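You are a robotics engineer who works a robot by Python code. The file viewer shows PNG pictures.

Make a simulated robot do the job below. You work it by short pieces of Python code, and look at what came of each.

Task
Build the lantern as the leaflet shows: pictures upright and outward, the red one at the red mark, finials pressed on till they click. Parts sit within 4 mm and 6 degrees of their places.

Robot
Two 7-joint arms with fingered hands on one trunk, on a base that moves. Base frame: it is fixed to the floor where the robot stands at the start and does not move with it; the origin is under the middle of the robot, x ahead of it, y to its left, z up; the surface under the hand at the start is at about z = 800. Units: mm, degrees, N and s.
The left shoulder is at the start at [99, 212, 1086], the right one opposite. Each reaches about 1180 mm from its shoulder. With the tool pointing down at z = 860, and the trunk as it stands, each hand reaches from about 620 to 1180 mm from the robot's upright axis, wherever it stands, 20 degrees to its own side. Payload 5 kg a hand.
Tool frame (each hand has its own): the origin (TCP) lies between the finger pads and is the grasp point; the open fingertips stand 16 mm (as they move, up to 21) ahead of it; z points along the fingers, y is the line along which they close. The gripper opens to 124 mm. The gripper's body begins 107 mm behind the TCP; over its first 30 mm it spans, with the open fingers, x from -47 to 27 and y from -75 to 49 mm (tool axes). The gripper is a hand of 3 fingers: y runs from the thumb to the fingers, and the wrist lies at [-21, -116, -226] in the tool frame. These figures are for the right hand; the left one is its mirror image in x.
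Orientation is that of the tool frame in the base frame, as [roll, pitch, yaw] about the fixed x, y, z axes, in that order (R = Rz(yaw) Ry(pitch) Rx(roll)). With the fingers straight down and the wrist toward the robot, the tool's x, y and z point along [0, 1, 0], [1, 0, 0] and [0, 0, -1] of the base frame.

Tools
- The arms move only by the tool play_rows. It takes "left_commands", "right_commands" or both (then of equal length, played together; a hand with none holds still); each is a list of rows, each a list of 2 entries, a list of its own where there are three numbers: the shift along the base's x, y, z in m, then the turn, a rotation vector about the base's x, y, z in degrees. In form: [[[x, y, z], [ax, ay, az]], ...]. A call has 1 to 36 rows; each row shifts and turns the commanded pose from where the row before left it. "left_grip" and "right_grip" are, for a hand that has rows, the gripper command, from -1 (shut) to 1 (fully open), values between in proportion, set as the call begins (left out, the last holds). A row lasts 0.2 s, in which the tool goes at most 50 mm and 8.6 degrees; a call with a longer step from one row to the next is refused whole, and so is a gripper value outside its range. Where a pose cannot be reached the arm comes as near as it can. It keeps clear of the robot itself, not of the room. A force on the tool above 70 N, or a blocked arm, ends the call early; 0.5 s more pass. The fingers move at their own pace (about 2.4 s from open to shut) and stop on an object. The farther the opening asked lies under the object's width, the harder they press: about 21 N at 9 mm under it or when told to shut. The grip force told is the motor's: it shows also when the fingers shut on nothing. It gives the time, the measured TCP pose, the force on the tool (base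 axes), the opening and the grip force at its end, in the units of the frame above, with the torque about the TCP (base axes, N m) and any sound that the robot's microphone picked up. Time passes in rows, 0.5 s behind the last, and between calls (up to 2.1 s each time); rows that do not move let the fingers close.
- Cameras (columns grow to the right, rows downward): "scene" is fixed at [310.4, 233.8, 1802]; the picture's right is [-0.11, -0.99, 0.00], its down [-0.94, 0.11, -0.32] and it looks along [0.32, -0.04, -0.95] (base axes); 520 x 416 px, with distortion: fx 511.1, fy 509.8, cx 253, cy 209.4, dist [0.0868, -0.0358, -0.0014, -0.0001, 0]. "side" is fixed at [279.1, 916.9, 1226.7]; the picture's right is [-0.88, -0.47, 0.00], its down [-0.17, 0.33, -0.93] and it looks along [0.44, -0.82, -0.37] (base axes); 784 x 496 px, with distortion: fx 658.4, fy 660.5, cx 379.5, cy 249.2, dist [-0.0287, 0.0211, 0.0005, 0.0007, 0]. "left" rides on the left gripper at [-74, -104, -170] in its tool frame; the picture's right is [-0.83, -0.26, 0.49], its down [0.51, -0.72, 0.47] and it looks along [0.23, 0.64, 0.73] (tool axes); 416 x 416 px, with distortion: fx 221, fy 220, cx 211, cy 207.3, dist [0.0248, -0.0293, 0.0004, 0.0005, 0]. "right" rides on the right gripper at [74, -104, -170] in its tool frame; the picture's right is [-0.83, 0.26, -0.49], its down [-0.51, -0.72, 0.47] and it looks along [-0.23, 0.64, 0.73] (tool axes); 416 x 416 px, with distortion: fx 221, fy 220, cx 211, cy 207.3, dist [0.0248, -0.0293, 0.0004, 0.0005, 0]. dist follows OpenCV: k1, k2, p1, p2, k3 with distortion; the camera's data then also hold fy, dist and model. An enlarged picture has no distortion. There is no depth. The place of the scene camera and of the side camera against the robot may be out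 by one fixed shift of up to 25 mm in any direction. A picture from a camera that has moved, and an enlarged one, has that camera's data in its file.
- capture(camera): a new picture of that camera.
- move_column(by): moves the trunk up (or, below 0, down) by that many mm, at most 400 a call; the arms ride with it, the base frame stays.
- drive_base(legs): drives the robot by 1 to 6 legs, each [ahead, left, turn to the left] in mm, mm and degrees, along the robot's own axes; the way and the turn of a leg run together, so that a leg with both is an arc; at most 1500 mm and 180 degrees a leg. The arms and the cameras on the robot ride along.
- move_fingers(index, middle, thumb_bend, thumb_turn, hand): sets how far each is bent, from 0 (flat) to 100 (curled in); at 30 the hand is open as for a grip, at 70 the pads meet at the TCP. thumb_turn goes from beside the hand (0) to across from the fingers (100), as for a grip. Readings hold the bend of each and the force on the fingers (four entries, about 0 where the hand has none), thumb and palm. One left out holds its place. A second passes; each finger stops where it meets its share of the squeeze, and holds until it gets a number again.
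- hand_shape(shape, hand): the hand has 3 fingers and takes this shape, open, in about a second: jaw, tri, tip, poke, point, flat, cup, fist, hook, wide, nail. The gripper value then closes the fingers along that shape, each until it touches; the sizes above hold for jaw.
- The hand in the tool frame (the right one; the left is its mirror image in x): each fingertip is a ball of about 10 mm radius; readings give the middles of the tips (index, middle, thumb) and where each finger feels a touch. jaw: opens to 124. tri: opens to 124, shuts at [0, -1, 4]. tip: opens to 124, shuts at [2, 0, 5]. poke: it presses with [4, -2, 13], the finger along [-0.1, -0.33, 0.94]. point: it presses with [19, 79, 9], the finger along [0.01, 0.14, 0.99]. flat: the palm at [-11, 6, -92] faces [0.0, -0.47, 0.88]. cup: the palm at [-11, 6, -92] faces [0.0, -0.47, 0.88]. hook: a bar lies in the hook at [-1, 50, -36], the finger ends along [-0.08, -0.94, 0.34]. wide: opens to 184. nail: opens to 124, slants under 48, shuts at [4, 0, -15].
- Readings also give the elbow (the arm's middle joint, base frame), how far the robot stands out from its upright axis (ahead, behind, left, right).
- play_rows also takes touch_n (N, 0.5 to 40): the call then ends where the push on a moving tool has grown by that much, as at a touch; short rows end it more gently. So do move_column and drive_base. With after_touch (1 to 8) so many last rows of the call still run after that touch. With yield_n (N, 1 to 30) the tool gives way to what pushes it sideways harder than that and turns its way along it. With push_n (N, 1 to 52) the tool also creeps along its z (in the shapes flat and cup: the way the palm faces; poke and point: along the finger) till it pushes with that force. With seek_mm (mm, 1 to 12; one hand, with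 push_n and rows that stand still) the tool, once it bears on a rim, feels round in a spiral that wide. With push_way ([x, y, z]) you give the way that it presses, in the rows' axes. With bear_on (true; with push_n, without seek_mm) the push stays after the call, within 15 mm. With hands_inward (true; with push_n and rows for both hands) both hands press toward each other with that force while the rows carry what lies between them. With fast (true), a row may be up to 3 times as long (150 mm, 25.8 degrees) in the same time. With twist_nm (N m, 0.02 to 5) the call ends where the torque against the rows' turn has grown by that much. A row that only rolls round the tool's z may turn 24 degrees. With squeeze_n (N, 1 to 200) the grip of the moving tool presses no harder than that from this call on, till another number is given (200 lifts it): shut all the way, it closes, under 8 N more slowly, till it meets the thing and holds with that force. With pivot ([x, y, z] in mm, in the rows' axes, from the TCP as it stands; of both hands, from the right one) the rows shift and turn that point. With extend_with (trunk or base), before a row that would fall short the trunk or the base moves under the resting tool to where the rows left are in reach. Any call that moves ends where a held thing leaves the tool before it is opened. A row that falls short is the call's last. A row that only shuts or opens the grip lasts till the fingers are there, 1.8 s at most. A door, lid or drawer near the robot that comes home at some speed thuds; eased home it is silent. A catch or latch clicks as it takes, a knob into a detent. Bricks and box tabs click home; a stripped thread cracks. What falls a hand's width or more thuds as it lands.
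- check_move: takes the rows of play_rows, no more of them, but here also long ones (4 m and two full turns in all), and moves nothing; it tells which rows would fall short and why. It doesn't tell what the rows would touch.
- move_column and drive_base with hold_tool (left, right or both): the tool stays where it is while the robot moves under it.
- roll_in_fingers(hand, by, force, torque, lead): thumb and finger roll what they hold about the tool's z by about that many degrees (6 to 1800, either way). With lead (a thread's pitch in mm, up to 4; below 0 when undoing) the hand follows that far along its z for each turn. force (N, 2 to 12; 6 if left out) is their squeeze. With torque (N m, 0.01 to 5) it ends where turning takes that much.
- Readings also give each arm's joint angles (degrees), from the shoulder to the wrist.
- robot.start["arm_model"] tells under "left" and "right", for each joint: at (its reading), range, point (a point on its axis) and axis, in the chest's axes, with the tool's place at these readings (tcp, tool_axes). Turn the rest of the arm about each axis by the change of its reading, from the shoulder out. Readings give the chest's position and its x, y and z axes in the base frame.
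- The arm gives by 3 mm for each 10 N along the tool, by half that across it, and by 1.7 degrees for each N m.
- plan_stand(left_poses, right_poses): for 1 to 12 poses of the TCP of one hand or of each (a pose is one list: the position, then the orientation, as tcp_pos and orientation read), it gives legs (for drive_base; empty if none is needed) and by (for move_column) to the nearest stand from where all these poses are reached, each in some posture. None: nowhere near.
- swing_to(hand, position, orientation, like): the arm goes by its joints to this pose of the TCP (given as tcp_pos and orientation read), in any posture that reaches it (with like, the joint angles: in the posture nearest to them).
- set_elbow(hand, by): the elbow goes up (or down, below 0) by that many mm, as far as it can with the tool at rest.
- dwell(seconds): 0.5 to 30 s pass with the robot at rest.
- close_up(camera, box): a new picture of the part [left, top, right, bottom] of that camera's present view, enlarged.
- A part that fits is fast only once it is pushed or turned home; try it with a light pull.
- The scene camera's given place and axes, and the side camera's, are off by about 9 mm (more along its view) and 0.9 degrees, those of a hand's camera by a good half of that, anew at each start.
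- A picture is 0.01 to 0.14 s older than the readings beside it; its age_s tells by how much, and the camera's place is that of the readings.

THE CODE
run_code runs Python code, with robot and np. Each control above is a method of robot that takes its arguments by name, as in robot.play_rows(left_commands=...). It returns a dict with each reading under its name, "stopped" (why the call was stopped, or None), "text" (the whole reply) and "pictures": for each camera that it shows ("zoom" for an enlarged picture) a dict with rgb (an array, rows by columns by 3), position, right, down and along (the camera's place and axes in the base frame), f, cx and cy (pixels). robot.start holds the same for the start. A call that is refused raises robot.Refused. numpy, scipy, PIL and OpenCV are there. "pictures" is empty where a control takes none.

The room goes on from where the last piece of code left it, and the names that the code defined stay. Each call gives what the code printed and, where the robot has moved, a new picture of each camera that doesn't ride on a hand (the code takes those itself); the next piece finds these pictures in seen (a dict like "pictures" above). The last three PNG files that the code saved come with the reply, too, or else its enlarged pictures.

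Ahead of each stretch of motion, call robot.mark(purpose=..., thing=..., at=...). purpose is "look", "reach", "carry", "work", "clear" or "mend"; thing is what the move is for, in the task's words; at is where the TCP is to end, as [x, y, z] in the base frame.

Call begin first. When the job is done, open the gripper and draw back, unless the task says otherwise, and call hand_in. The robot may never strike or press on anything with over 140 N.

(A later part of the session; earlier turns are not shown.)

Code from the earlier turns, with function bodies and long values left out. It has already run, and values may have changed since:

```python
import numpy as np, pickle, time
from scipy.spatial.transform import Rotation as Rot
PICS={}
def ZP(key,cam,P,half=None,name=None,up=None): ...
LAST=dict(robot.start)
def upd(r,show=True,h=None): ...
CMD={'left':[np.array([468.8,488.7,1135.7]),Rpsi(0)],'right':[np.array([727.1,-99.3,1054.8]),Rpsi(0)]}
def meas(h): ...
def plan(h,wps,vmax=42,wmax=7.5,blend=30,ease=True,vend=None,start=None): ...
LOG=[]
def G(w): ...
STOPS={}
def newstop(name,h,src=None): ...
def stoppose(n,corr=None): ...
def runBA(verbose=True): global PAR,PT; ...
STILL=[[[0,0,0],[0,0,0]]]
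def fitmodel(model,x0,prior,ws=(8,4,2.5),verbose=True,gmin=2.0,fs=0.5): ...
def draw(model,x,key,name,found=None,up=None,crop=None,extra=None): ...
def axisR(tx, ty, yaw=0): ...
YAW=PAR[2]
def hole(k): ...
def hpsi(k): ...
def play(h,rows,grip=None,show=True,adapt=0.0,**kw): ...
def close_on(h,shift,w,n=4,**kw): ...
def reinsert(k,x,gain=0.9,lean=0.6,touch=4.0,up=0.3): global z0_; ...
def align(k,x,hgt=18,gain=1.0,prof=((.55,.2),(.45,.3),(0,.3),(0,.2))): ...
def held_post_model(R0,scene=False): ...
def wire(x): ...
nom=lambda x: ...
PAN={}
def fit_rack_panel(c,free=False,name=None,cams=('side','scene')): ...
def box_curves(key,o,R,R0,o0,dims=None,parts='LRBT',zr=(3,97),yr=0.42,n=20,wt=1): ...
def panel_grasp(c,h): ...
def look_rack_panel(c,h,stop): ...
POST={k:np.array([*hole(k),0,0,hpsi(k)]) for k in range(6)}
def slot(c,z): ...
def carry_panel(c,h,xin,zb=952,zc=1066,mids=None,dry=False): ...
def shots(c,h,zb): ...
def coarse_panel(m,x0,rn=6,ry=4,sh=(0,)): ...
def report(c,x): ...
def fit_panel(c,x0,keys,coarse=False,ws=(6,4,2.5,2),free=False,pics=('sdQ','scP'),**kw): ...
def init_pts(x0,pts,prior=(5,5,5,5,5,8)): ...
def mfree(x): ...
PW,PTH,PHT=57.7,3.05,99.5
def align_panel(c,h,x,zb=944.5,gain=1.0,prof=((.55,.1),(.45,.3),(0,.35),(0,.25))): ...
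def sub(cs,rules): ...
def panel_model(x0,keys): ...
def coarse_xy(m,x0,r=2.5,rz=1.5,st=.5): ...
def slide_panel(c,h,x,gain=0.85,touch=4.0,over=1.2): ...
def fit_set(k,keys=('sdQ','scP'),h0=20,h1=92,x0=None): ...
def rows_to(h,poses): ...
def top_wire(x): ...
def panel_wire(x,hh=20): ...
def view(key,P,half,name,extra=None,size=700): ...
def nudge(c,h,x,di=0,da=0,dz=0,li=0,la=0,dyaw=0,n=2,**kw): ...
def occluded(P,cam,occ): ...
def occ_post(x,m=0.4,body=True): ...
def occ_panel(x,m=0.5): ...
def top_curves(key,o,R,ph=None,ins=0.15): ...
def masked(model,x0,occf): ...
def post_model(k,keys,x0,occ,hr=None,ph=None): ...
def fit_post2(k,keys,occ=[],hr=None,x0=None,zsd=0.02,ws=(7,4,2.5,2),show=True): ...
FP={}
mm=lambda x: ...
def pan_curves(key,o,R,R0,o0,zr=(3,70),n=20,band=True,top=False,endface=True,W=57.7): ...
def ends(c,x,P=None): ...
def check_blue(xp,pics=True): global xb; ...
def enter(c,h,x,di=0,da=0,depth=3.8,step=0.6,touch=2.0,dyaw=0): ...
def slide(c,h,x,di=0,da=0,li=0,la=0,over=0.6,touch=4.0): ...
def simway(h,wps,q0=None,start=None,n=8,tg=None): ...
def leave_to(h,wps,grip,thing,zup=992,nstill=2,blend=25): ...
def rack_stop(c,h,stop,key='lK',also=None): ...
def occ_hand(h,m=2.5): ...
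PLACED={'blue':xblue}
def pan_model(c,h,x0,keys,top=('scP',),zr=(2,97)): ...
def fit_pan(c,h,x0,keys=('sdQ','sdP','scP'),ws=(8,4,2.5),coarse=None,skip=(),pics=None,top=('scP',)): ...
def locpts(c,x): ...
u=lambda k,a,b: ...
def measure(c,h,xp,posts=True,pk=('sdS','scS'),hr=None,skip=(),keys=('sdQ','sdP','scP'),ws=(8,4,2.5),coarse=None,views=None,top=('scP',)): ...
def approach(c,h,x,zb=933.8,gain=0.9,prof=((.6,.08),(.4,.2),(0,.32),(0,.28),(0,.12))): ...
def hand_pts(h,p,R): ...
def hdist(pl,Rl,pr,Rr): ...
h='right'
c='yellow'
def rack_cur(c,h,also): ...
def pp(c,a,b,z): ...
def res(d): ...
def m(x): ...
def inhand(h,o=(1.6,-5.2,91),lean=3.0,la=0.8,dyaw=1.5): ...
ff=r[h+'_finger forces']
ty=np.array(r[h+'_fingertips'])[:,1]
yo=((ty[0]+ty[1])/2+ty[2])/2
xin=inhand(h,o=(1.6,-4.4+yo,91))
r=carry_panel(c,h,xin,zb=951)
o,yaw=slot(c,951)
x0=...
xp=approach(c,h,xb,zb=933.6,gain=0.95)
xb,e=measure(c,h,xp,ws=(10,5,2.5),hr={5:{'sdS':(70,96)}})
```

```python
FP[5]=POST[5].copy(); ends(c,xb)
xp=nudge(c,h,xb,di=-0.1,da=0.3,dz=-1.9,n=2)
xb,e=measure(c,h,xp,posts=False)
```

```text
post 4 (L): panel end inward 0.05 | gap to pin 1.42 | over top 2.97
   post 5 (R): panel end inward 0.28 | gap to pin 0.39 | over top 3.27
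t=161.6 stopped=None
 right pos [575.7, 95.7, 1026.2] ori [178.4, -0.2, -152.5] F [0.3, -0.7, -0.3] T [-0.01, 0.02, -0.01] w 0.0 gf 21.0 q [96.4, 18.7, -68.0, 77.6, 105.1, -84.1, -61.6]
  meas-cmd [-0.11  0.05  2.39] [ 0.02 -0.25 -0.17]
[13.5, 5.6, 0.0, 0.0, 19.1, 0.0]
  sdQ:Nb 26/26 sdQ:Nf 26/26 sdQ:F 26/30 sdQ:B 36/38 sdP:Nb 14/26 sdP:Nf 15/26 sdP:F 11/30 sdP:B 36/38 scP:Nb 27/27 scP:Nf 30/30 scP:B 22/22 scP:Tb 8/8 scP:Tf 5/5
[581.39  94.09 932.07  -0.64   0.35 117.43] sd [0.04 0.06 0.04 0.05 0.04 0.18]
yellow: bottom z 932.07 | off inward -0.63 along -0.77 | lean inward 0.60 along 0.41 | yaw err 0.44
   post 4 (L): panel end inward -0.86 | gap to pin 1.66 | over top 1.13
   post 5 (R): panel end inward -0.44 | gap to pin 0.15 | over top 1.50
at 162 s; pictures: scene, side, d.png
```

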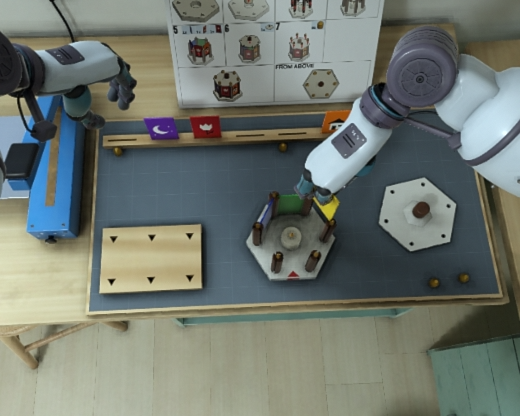

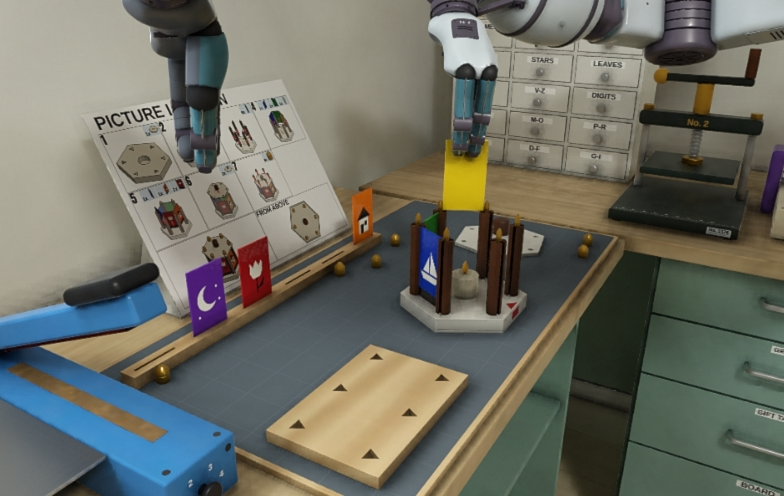

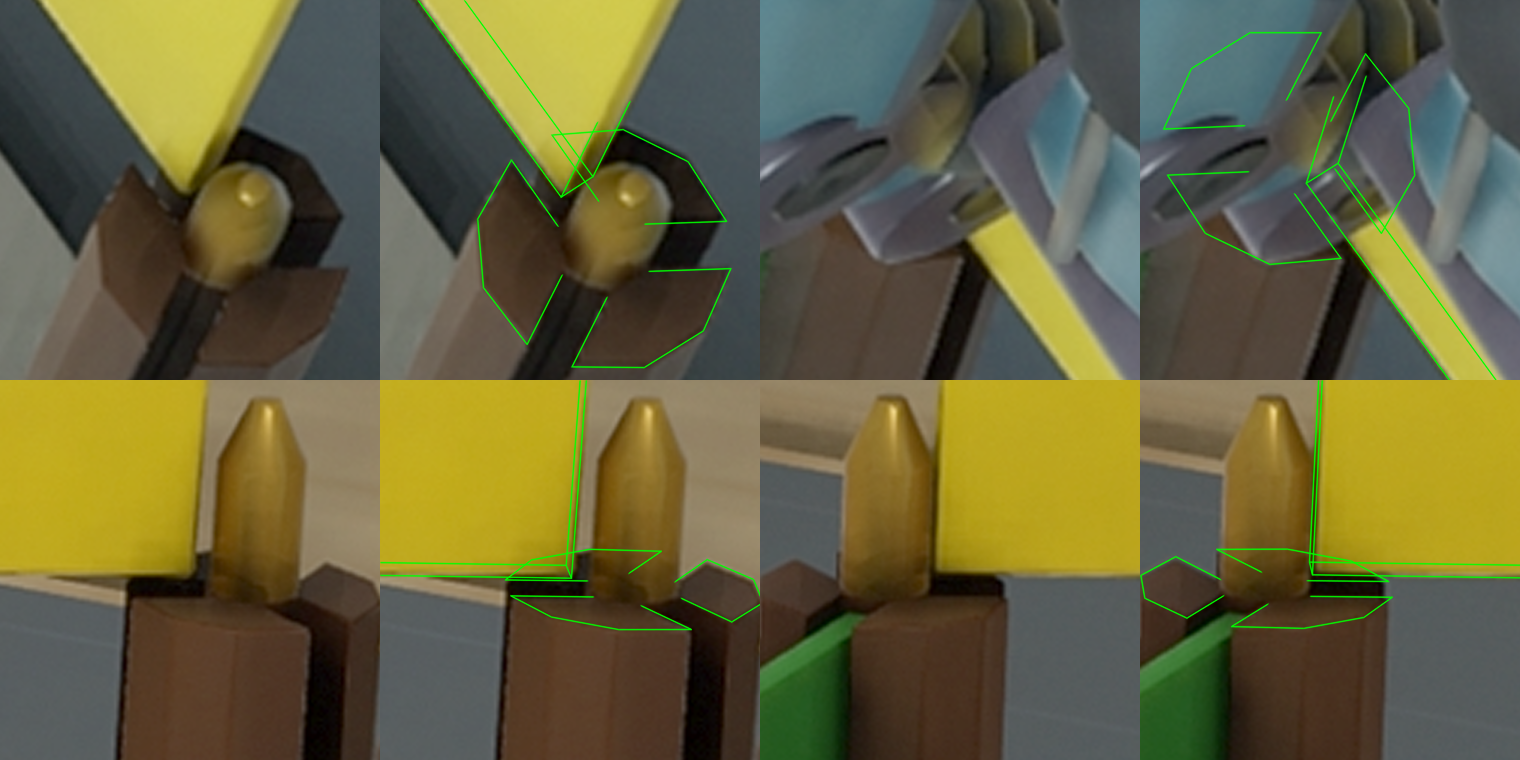

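```python
xb2,e=measure(c,h,xb,posts=False); print(xb2-xb)
for l in LOG[-4:]: print(l[1],l[2],l[3]); 
print(LOG[-1][4])
```

```text
sdQ:Nb 26/26 sdQ:Nf 26/26 sdQ:F 26/30 sdQ:B 36/38 sdP:Nb 15/26 sdP:Nf 16/26 sdP:F 10/30 sdP:B 36/38 scP:Nb 27/27 scP:Nf 30/30 scP:B 22/22 scP:Tb 8/8 scP:Tf 5/5
[581.42  94.07 932.03  -0.64   0.35 117.37] sd [0.04 0.07 0.04 0.05 0.04 0.18]
yellow: bottom z 932.03 | off inward -0.66 along -0.78 | lean inward 0.60 along 0.41 | yaw err 0.37
   post 4 (L): panel end inward -0.86 | gap to pin 1.68 | over top 1.08
   post 5 (R): panel end inward -0.50 | gap to pin 0.14 | over top 1.45
[ 0.02 -0.02 -0.05 -0.   -0.01 -0.06]
154.9 [794.7  206.33 902.43] [794.9 205.3 904.6]
159.8 [ 576.94   94.68 1042.2 ] [ 577.    93.8 1043.7]
161.1 [ 576.03   95.87 1025.71] [ 576.4   96.1 1026. ]
161.6 [ 575.81   95.65 1023.81] [ 575.7   95.7 1026.2]
time: 161.6
left_tcp_pos: [734.6, 435.4, 1071.0]
left_orientation: [-179.8, 0.3, 44.9]
left_wrist_force: [0.5, -0.1, -0.4]
left_wrist_torque: [-0.02, 0.02, 0.0]
left_width: 30.3
left_gripper_force: 0.1
left_shape: jaw
left_bend: [61.0, 61.0, 60.0, 100.0]
left_finger forces: [0.0, 0.1, 0.1, 0.1, 0.1, 0.0]
left_fingertips: [[-7.2, 23.5, 4.8], [16.2, 24.3, 4.6], [0.0, -25.0, 3.0]]
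left_joint angles: [127.0, 52.5, -114.3, 64.8, 129.2, -53.6, -45.5]
left_elbow: [232.5, 572.3, 1348.4]
right_tcp_pos: [575.7, 95.7, 1026.2]
right_orientation: [178.4, -0.2, -152.5]
right_wrist_force: [0.3, -0.7, -0.3]
right_wrist_torque: [-0.01, 0.02, -0.01]
right_width: 0.0
right_gripper_force: 21.0
right_shape: jaw
right_bend: [71.0, 71.0, 69.0, 100.0]
right_finger forces: [13.5, 5.6, 0.0, 0.0, 19.1, 0.0]
right_fingertips: [[5.8, 5.7, 4.9], [-14.5, 5.6, 4.1], [-1.7, -12.4, 2.8]]
right_touch: [[6.0, -1.4, 4.1], [-14.8, -0.6, 3.5], [-1.4, -3.6, 3.5]]
right_joint angles: [96.4, 18.7, -68.0, 77.6, 105.1, -84.1, -61.6]
right_elbow: [366.3, -332.5, 1167.5]
right joints allow a turn about the tool's z of: [220.0, -110.0]
trunk travel left (down, up): [-475.0, 88.0]
robot x, y, heading: [-140.3, -0.1, 0.2]
stands out: [947.0, 260.0, 671.0, 427.0]
chest position: [-98.1, 0.4, 1294.0]
chest axes: [[0.9213, -0.0001, -0.3888], [0.0001, 1.0, 0.0], [0.3888, 0.0, 0.9213]]
at 162 s; pictures: d.png
```

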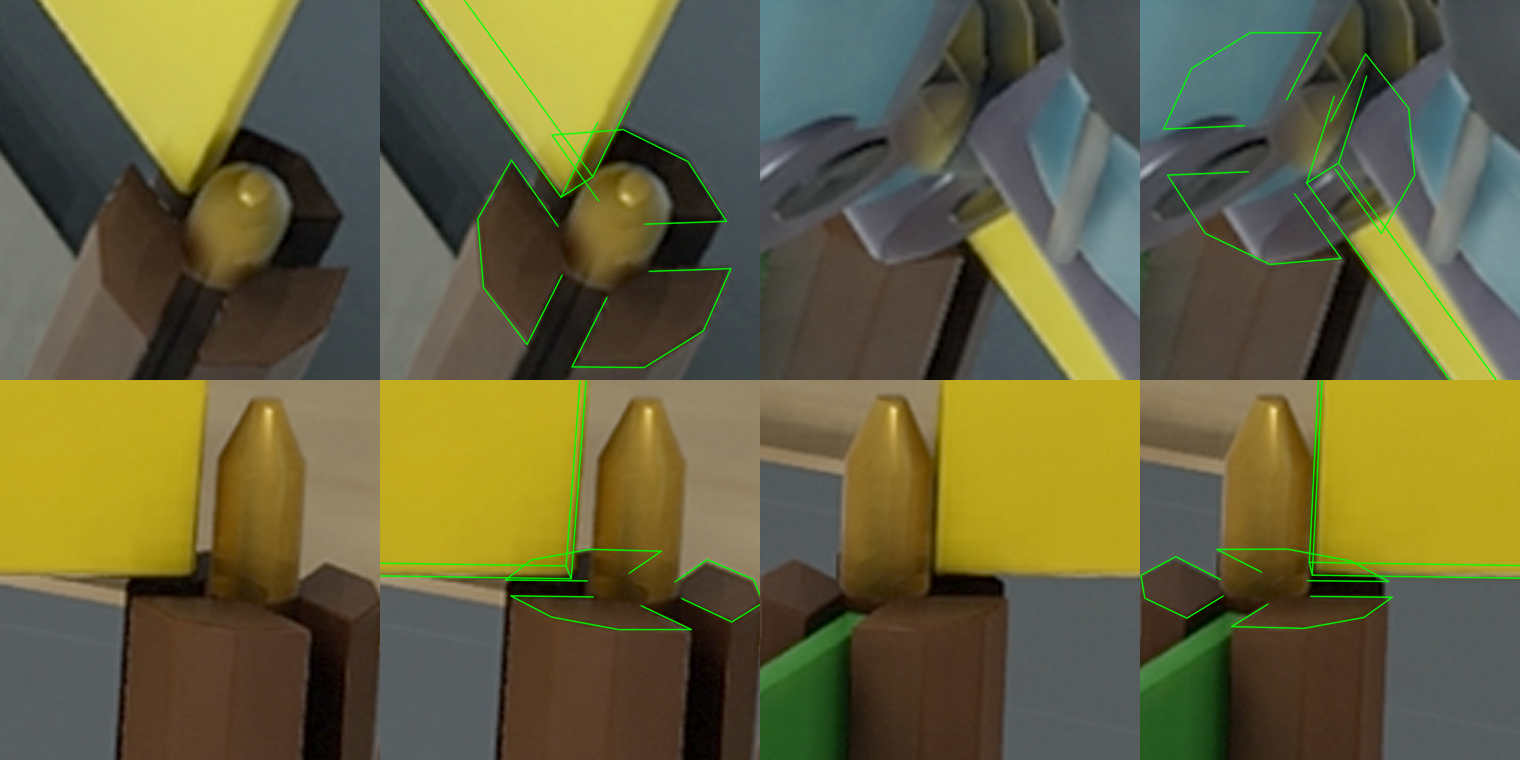

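```python
xp=nudge(c,h,xb2,di=0.6,da=0.55,dz=-0.15,n=3); print(LAST['right_fingertips'])
xb,e=measure(c,h,xp,posts=False)
```

```text
t=162.4 stopped=None
 right pos [574.4, 95.9, 1025.8] ori [178.4, -0.2, -152.5] F [-0.2, -0.3, -0.6] T [0.04, 0.02, 0.02] w 0.0 gf 21.5 q [96.3, 18.7, -68.0, 77.8, 105.0, -84.0, -61.5]
  meas-cmd [-0.64 -0.03  2.14] [ 0.02 -0.25 -0.17]
[13.5, 5.7, 0.0, 0.0, 19.1, 0.0]
[[5.8, 5.7, 4.9], [-14.5, 5.6, 4.1], [-1.7, -12.4, 2.8]]
  sdQ:Nb 26/26 sdQ:Nf 27/27 sdQ:F 14/30 sdQ:B 33/35 sdP:Nb 15/26 sdP:Nf 17/27 sdP:F 7/30 sdP:B 34/35 scP:Nb 26/26 scP:Nf 30/30 scP:B 21/21 scP:Tb 8/8 scP:Tf 5/5
[580.89  94.14 931.66  -0.58   0.35 117.07] sd [0.04 0.08 0.05 0.04 0.04 0.23]
yellow: bottom z 931.66 | off inward -0.36 along -0.34 | lean inward 0.58 along 0.35 | yaw err 0.08
   post 4 (L): panel end inward -0.43 | gap to pin 1.24 | over top 0.73
   post 5 (R): panel end inward -0.33 | gap to pin 0.58 | over top 1.06
at 162 s; pictures: scene, side, d.png
```

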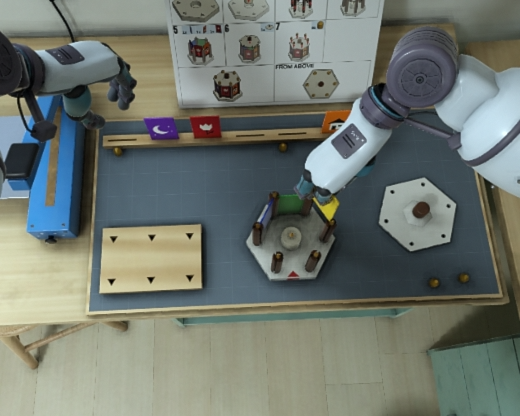

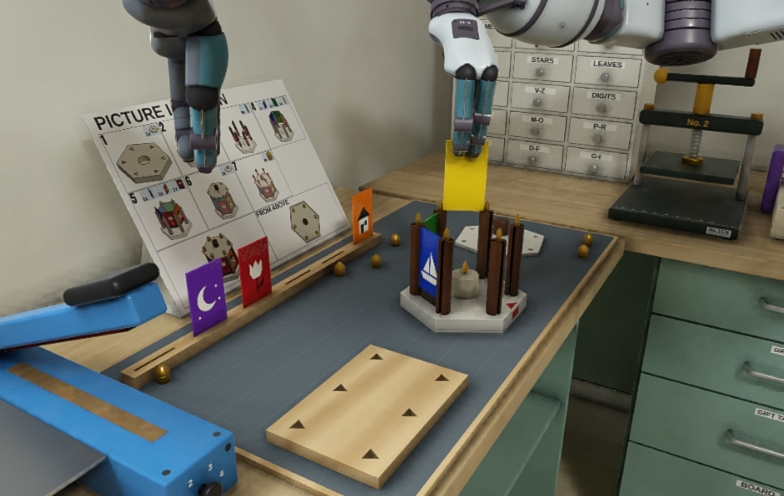

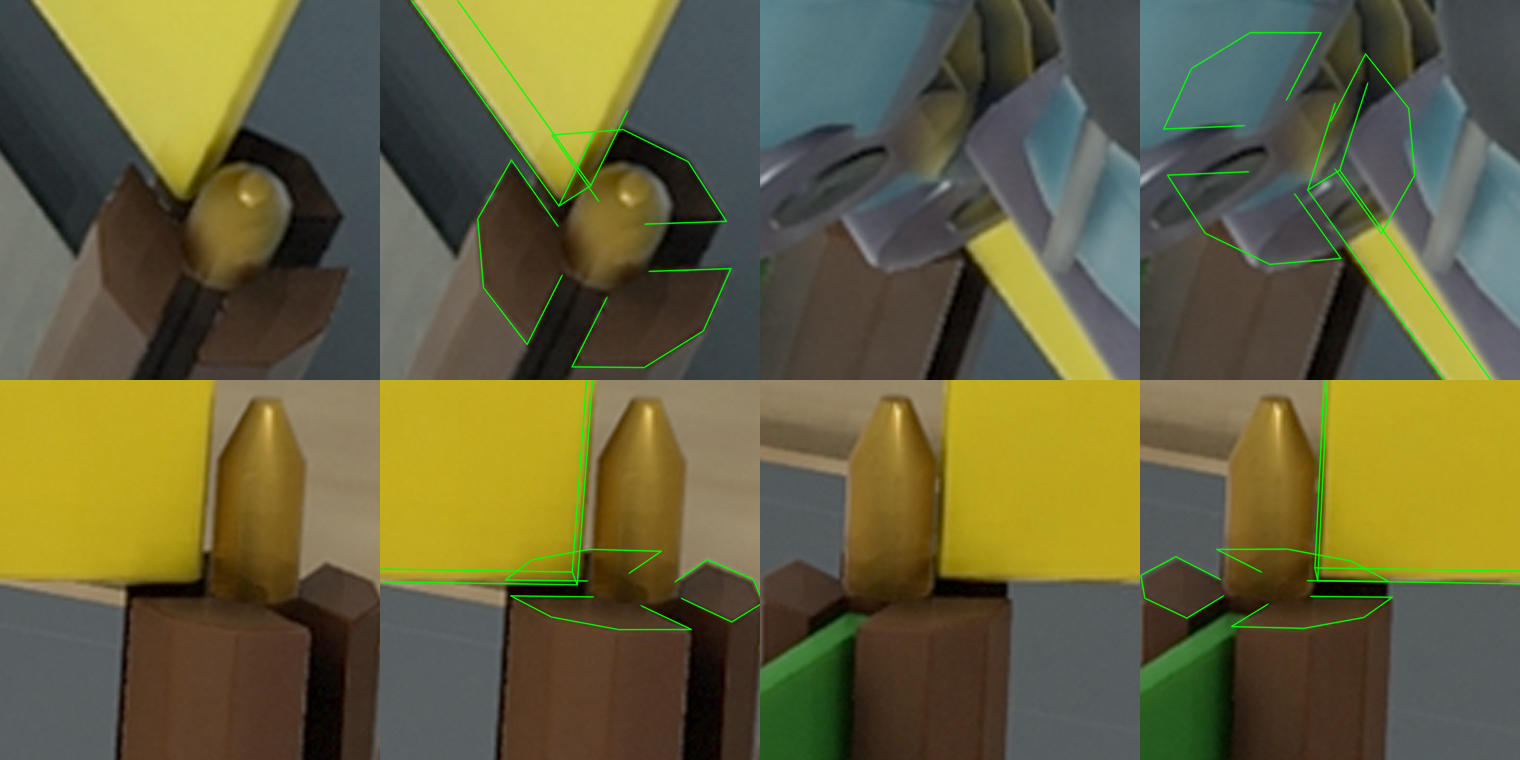

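```python
def enter_slide(c,h,xb,di=0,da=0,depth=3.6,dyaw=0,**kw):
    xp=enter(c,h,xb,di=di,da=da,depth=depth,dyaw=dyaw)
    F=LAST[h+'_wrist_force']; st=LAST['stopped']
    x,e=measure(c,h,xp,posts=False,**kw)
    if st is None and e[:,2].max()<-1.2 and abs(F[2])<1.5:
        o,yaw=slot(c,PAR[3]); Rs=axisR(0,0,yaw); ee=(o-x[:3])@Rs; l=np.array([x[3],x[4],0])@Rs
        slide(c,h,x,di=ee[0]*.8,da=ee[1]*.8,li=-l[0]*.7,la=-l[1]*.7); PLACED[c]=np.array([*o,0,0,yaw])
    return x
xb=enter_slide(c,h,xb,di=0.3,da=0.1,depth=3.4)
```

```text
t=164.2 stopped=None
 right pos [574.7, 95.8, 1022.4] ori [178.4, -0.2, -152.5] F [0.1, -0.2, -0.5] T [-0.01, 0.0, -0.03] w 0.0 gf 20.9 q [96.1, 18.7, -68.1, 77.8, 104.9, -83.9, -61.7]
  meas-cmd [-0.12 -0.36  2.14] [ 0.02 -0.25 -0.17]
[13.5, 5.6, 0.0, 0.1, 19.1, 0.1] 
  sdQ:Nb 25/25 sdQ:Nf 29/29 sdQ:F 20/29 sdQ:B 31/31 sdP:Nb 15/25 sdP:Nf 19/29 sdP:F 10/29 sdP:B 31/31 scP:Nb 25/25 scP:Nf 29/29 scP:B 17/17 scP:Tb 8/8 scP:Tf 5/5
[580.66  94.28 928.21  -0.63   0.3  117.17] sd [0.05 0.08 0.04 0.06 0.05 0.25]
yellow: bottom z 928.21 | off inward -0.13 along -0.20 | lean inward 0.55 along 0.42 | yaw err 0.17
   post 4 (L): panel end inward -0.24 | gap to pin 1.10 | over top -2.74
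   post 5 (R): panel end inward -0.05 | gap to pin 0.72 | over top -2.36
t=169.6 stopped=None
 right pos [575.6, 94.2, 923.4] ori [178.2, -0.5, -152.5] F [0.1, -0.1, 1.3] T [0.0, -0.01, 0.02] w 0.0 gf 21.1 q [90.8, 18.3, -71.0, 74.7, 102.4, -79.6, -67.3]
  meas-cmd [ 0.22 -1.5   2.75] [-0.15 -0.33 -0.17]
[13.6, 5.9, 0.0, 0.1, 19.4, 0.0] foot over base by cmd -0.6 by reading 0.0
at 170 s; pictures: scene, side, d.png, a.png, b.png
```

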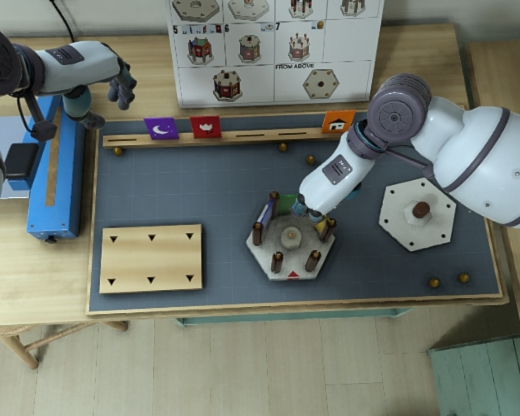

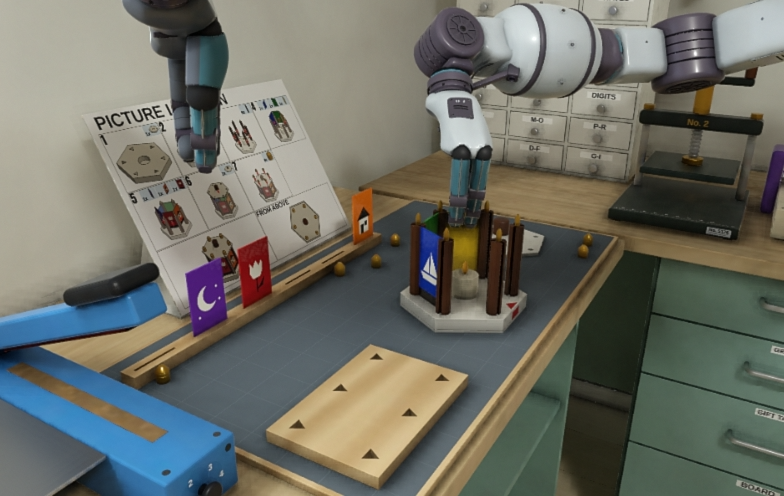

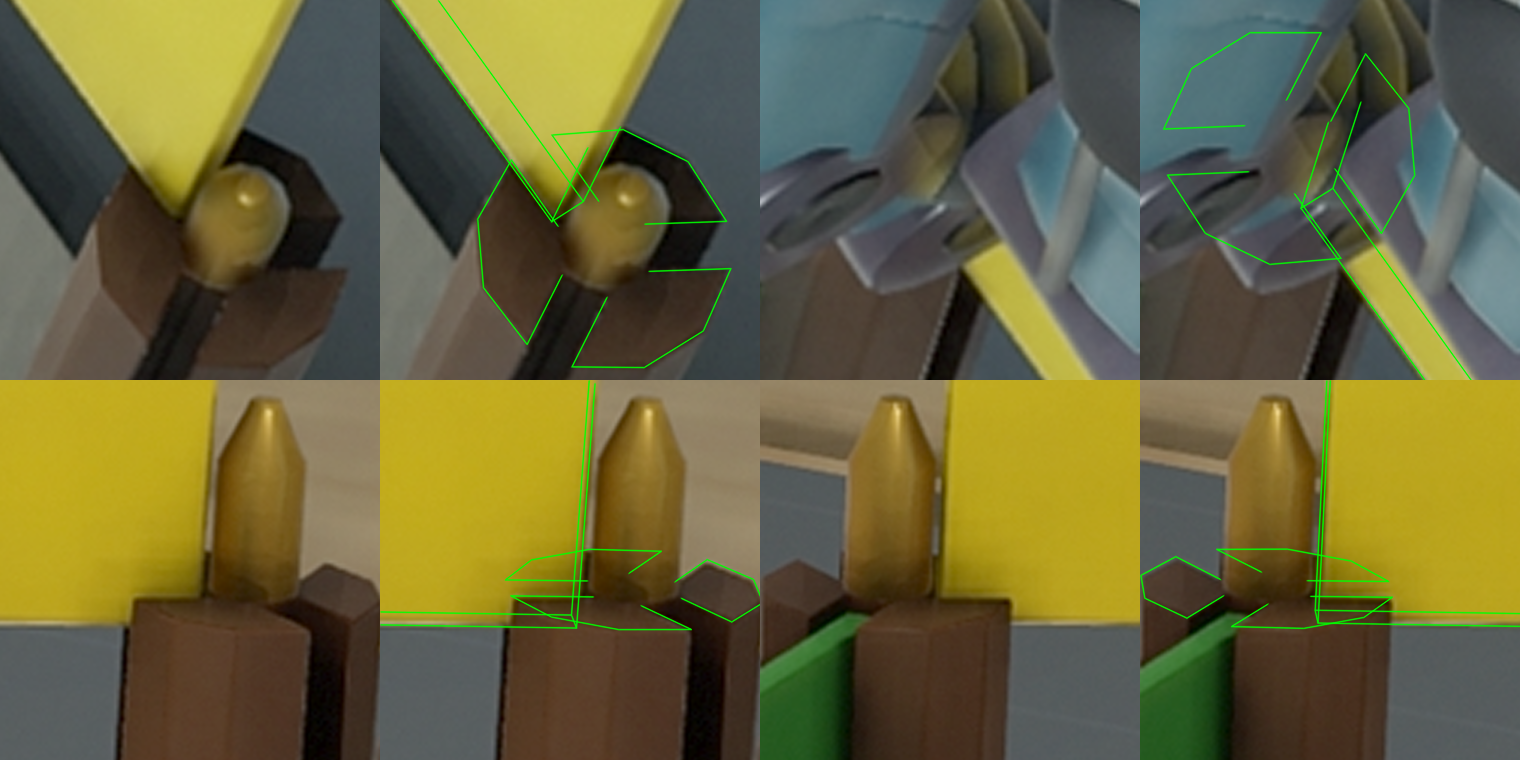

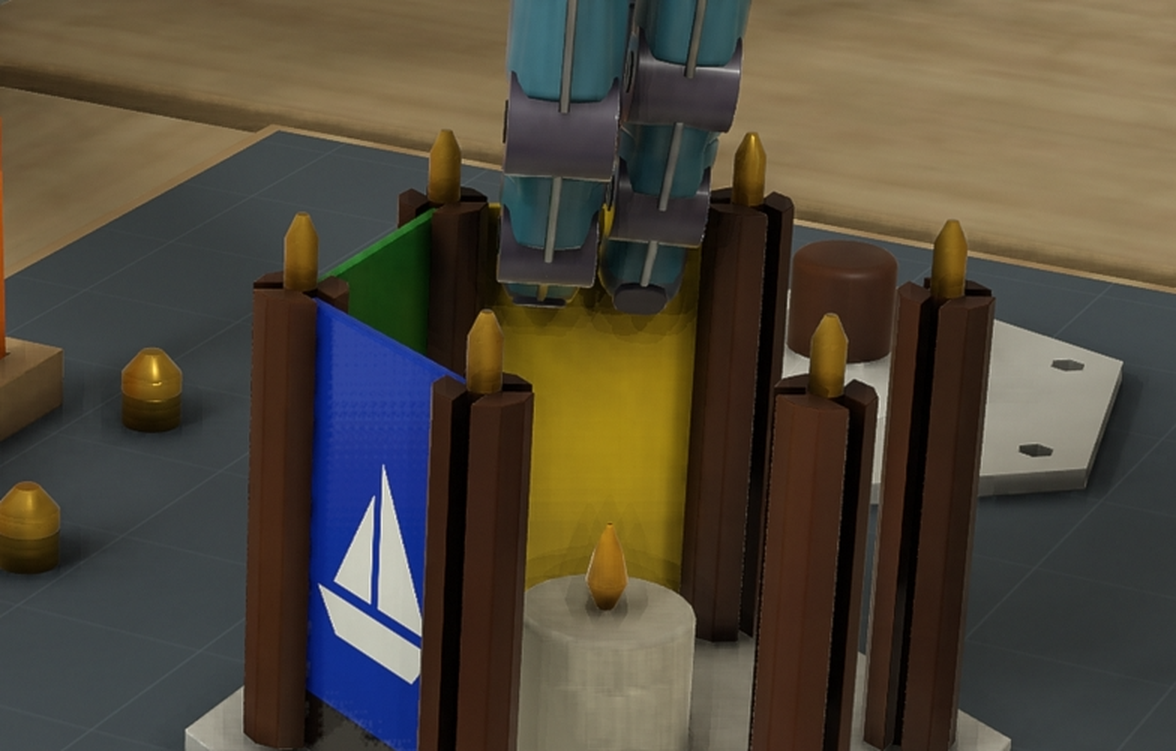

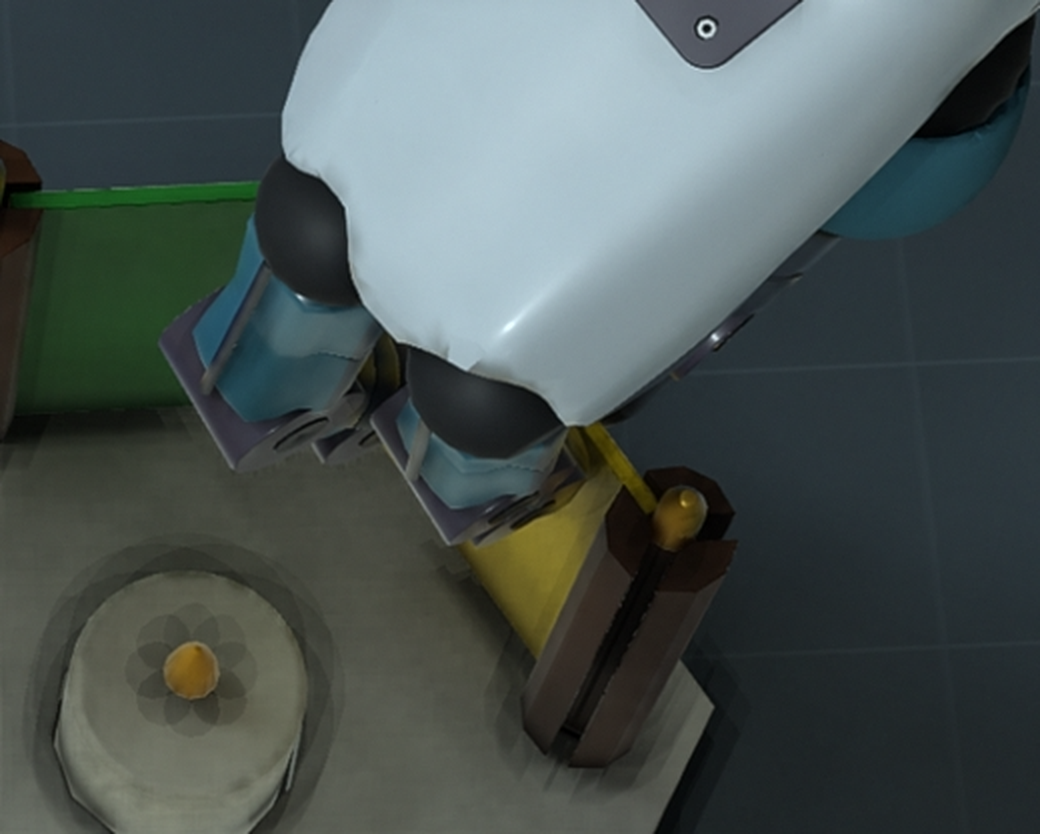

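```python
def play2(rl,rr,gl=None,gr=None,**kw):
    n=max(len(rl),len(rr)); rl=rl+STILL*(n-len(rl)); rr=rr+STILL*(n-len(rr))
    ck=robot.check_move(left_commands=rl,right_commands=rr); assert ck['text'].count('every row is in reach')>=1 and 'short' not in ck['text'],ck['text']
    a=dict(left_commands=rl,right_commands=rr)
    if gl is not None: a['left_grip']=float(gl)
    if gr is not None: a['right_grip']=float(gr)
    r=robot.play_rows(**a,**kw); upd(r,True,'left'); upd(r,True,'right')
    assert r['stopped'] is None, r['text']
    for hh,rows in (('left',rl),('right',rr)):
        p,R=CMD[hh]
        for d,w in rows: p=p+np.array(d)*1000; R=Rot.from_rotvec(w,degrees=True).as_matrix()@R
        CMD[hh]=[p,R]; print(hh,'meas-cmd',meas(hh)[0]-p,r[hh+'_finger forces'],r[hh+'_elbow'])
    return r
p,R=CMD['right']
robot.mark(purpose='clear',thing='yellow picture panel',at=(p+[0,0,70]).tolist())
r=play('right',STILL,grip=G(28)); print(r['right_finger forces'])
go_=panel_grasp('orange','right')+[0.4,0,-1.2]; gp=panel_grasp('purple','left')+[0.4,-1,-0.5]
rr,_,_=plan('right',[(np.r_[p[:2],992],R),(np.r_[((p+go_)/2)[:2],995],57),(go_+[0,0,62],YAW),(go_,YAW)],blend=25)
rl,_,_=plan('left',[(gp+[0,0,62],YAW),(gp,YAW)],blend=25)
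print(len(rl),len(rr)); rl=STILL*(len(rr)-len(rl))+rl
robot.mark(purpose='reach',thing='purple and orange picture panels',at=gp.tolist())
r=play2(rl,rr,gl=G(28))
for hh,cc,also,nm in (('left','purple','red','a.png'),('right','orange',None,'b.png')):
    s=newstop(cc+'1',hh); key=hh[0]+'K'; ZP(key,hh,[*PAN[cc][:2],885],half=70); PICS[key]['stop']=s
    d0=np.array([-0.15,3.0,2.4,0.17,0.5,0]) if hh=='right' else np.zeros(6); st=STOPS[s]; cur=rack_cur(cc,hh,also)
    def m(x): st['d'][:]=x; return cur(key)
    d,sd,f=fitmodel(m,d0,[1,1,1,.15,.15,.15],ws=(6,3,2),verbose=False); draw(m,d,key,nm,up=1.5); print(hh,d,sd)
    pq,Rq=stoppose(s); print('  grasp point in tool',(pp(cc,0,0,90)-pq)@Rq)
```

```text
t=171.2 stopped=None
 right pos [574.8, 95.2, 922.8] ori [178.2, -0.6, -152.5] F [0.5, 0.0, 0.4] T [-0.01, -0.01, 0.01] w 29.0 gf 0.1 q [90.8, 18.3, -71.0, 74.7, 102.4, -79.6, -67.3]
  meas-cmd [-0.58 -0.5   2.15] [-0.2  -0.24 -0.17]
[0.1, 0.0, 0.0, 0.0, 0.1, 0.1]
10 22
t=176.1 stopped=None
 left pos [803.1, 379.4, 902.4] ori [-179.9, 0.3, 87.0] F [-0.5, -0.1, 0.1] T [-0.01, 0.03, 0.01] w 30.3 gf 0.0 q [118.6, 42.1, -123.0, 66.4, 88.0, -31.0, 29.7]
t=176.1 stopped=None
 right pos [786.2, 25.2, 905.1] ori [-179.9, 0.2, 87.0] F [0.1, 0.4, 0.3] T [-0.02, -0.04, 0.02] w 29.1 gf 0.1 q [95.1, 16.4, -79.0, 69.6, 40.2, -69.2, 60.8]
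left meas-cmd [-0.79  1.23 -0.79] [0.0, 0.0, 0.0, 0.1, 0.1, 0.0] [295.8, 509.2, 1303.8]
right meas-cmd [ 0.97 -0.9   2.69] [0.0, 0.0, 0.1, 0.0, 0.0, 0.0] [366.3, -315.7, 1146.9]
left [ 2.04  1.1  -0.98 -0.84 -0.06 -0.46] [0.46 0.14 0.72 0.21 0.13 0.17]
  grasp point in tool [ 2.58 -0.4   2.19]
right [-1.72  2.55  2.73  0.16  0.75  0.03] [0.61 0.33 1.03 0.11 0.18 0.14]
  grasp point in tool [-5.02  1.94  8.62]
at 176 s; pictures: scene, side, a.png, b.png
```

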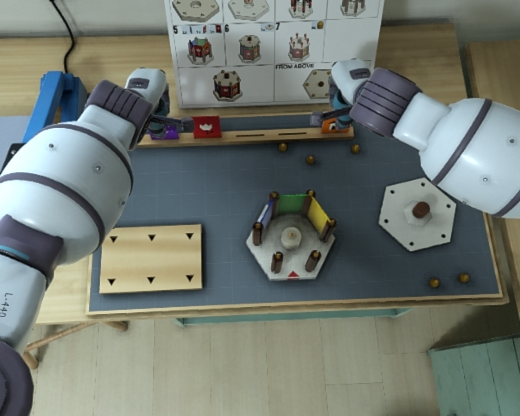

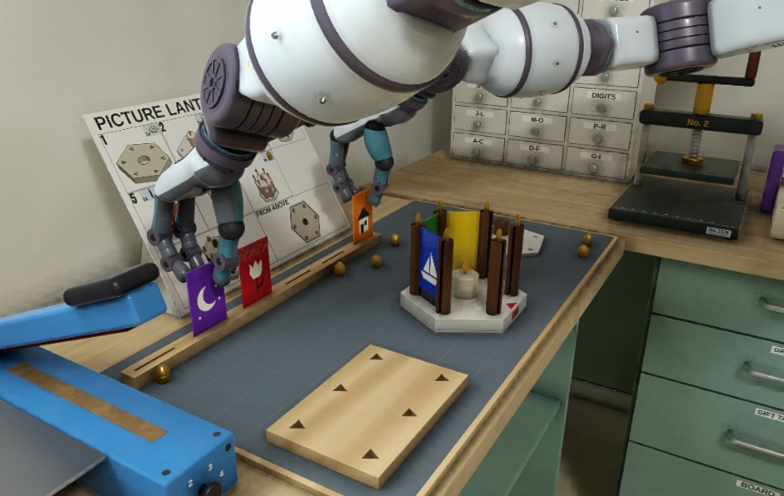

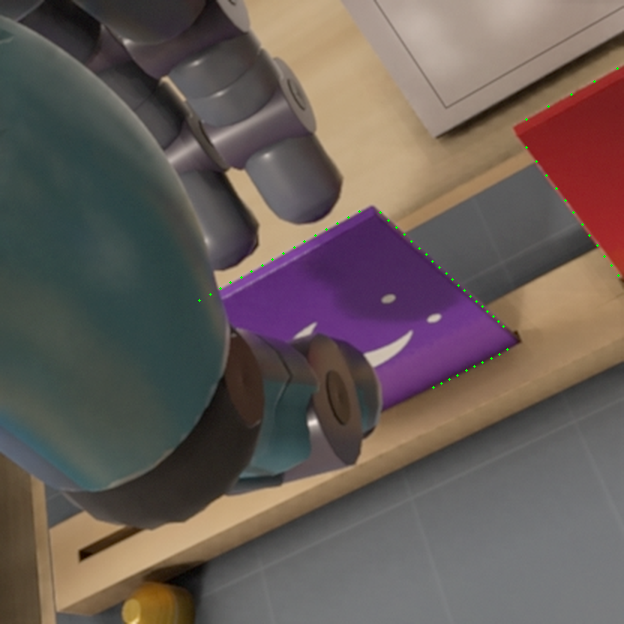

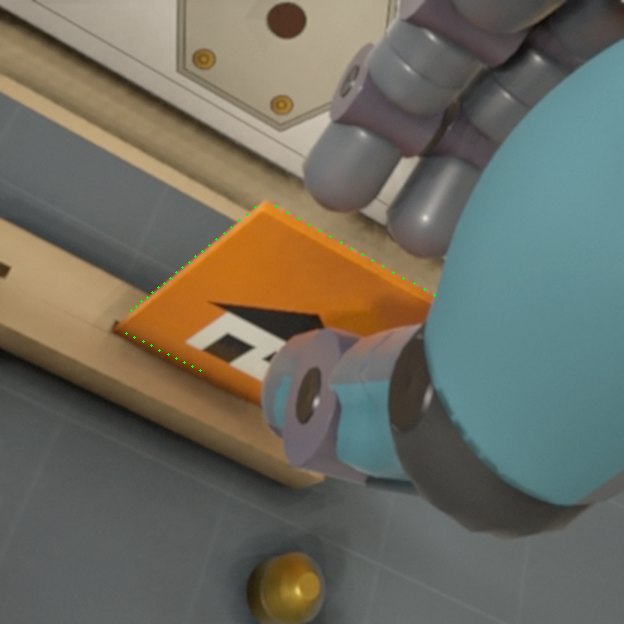

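```python
c='purple'; h='left'
ZP('scS','scene',[555,145,885],half=54); ZP('sdS','side',[545,165,885],half=75)
occ=sum([occ_panel(v,.5) for v in PLACED.values()],[])
for k in range(6):
    FP[k],m=fit_post2(k,('sdS','scS'),occ,x0=POST[k]); POST[k]=FP[k].copy()
r=close_on(h,[0,-0.7,0],0,n=7); ff=r[h+'_finger forces']
assert min(ff[0],ff[1])>2 and ff[4]>6
ty=np.array(r[h+'_fingertips'])[:,1]; yo=((ty[0]+ty[1])/2+ty[2])/2
xin=inhand(h,o=(1.2,-4.0+yo,91),lean=2.8,la=1.2,dyaw=1.5); print(xin)
r=carry_panel(c,h,xin,zb=951); print(r[h+'_finger forces'],r[h+'_fingertips'])
shots(c,h,951); o,yaw=slot(c,951); xp=np.array([*o,0,0,yaw])
for k_,n_ in (('sdQ','a.png'),('scP','b.png'),('lP','c.png')):
    draw(lambda x:[],None,k_,n_,extra=panel_wire(xp,99.5),up=1)
```

```text
post 0 foot [-0.39  0.36  0.  ] top [-0.29  0.17  0.  ] yaw err -0.2 sd lean [0.06 0.07]
post 1 foot [-0.19 -0.41 -0.07] top [-0.22 -0.13 -0.07] yaw err 0.3 sd lean [0.05 0.05]
post 2 foot [-0.31  0.41  0.06] top [-0.06  0.1   0.06] yaw err -0.4 sd lean [0.03 0.05]
post 3 foot [ 0.01 -0.    0.  ] top [-0.1   0.11  0.  ] yaw err 0.4 sd lean [0.04 0.06]
post 4 foot [ 0.02 -0.19  0.02] top [ 0.09 -0.09  0.02] yaw err -0.6 sd lean [0.06 0.07]
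post 5 foot [ 0.18  0.21 -0.  ] top [ 0.03 -0.05 -0.  ] yaw err 1.5 sd lean [0.16 0.19]
t=179.0 stopped=None
 left pos [803.3, 379.3, 902.1] ori [180.0, 0.3, 87.0] F [0.2, 0.1, 0.4] T [0.0, -0.04, -0.06] w 1.2 gf 20.8 q [118.6, 42.1, -123.0, 66.4, 88.0, -30.9, 29.6]
  meas-cmd [-0.59  1.83 -1.09] [-0.3   0.02  0.01]
[[-7.8, 5.8, 3.6], [16.8, 6.2, 4.9], [0.2, -10.9, 2.8]] [10.7, 8.1, 0.1, 0.0, 18.4, 0.0] [[-8.2, -0.1, 3.8], [16.5, -0.8, 5.0], [0.2, -3.9, 2.9]]
[797.51 379.01 812.19   2.86   1.05  -1.51]
14 every row is in reach
left fingertips at the last pose, as now bent (base frame): [[522.0, 186.0, 1038.0], [544.0, 196.0, 1037.0], [522.0, 204.0, 1038.0]]
t=182.3 stopped=None
 left pos [527.7, 195.7, 1041.7] ori [177.3, -1.3, 25.6] F [0.3, 0.7, -0.6] T [0.05, 0.03, 0.01] w 1.1 gf 20.5 q [128.3, 61.4, -112.5, 111.6, 107.8, -41.4, -24.0]
  meas-cmd [ 1.25  2.63 -0.46] [ 0.13 -0.05  0.22]
[11.1, 7.8, 0.0, 0.0, 19.0, 0.0] [[-8.7, 7.1, 3.7], [17.3, 5.8, 3.9], [0.2, -10.9, 2.8]]
at 182 s; pictures: scene, side, a.png, b.png, c.png
```

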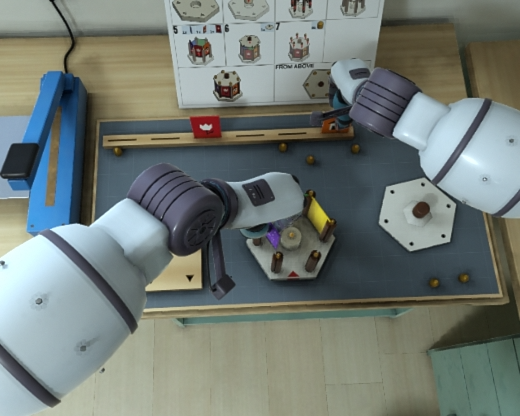

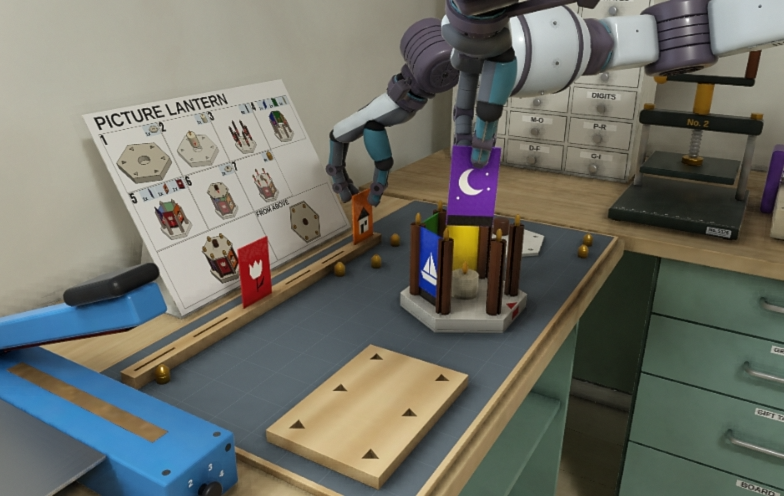

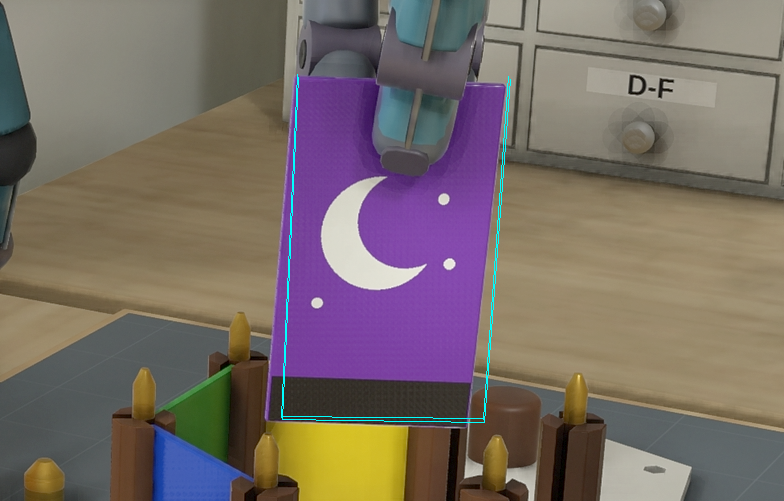

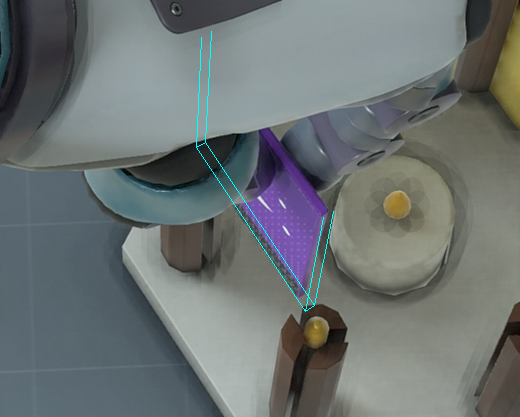

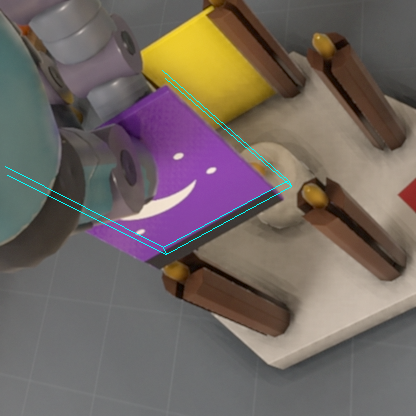

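```python
print(locpts(c,xp))
x0=init_pts(xp,[('sdQ',[-1.5,28.8,0],u('sdQ',266,421)),('sdQ',[-1.5,-28.8,0],u('sdQ',467,428)),('sdQ',[1.5,-28.8,PHT],u('sdQ',506,84)),('scP',[-1.5,-28.8,0],u('scP',297,298)),('scP',[1.5,-28.8,PHT],u('scP',329,214))])
xb=fit_pan(c,h,x0,pics=('sdQ','scP'),ws=(5,3,2))
```

```text
{'Lb': array([281.5 , 417.89]), 'Rb': array([484.29, 420.22])}
init [532.29 199.54 950.4   -2.61  -0.55 -60.15] res 0.7
  sdQ:Nb 30/30 sdQ:Nf 30/30 sdQ:F 30/30 sdQ:B 32/38 sdP:Nb 17/30 sdP:Nf 18/30 sdP:F 18/30 sdP:B 36/38 scP:Nb 30/30 scP:Nf 30/30 scP:B 20/20 scP:Tb 5/5 scP:Tf 5/5
[532.72 199.01 950.11  -2.16  -0.61 -61.36] sd [0.04 0.08 0.04 0.05 0.04 0.21]
purple: bottom z 950.11 | off inward -0.55 along 5.11 | lean inward -0.43 along -2.20 | yaw err 1.79
at 182 s; pictures: a.png, b.png
```

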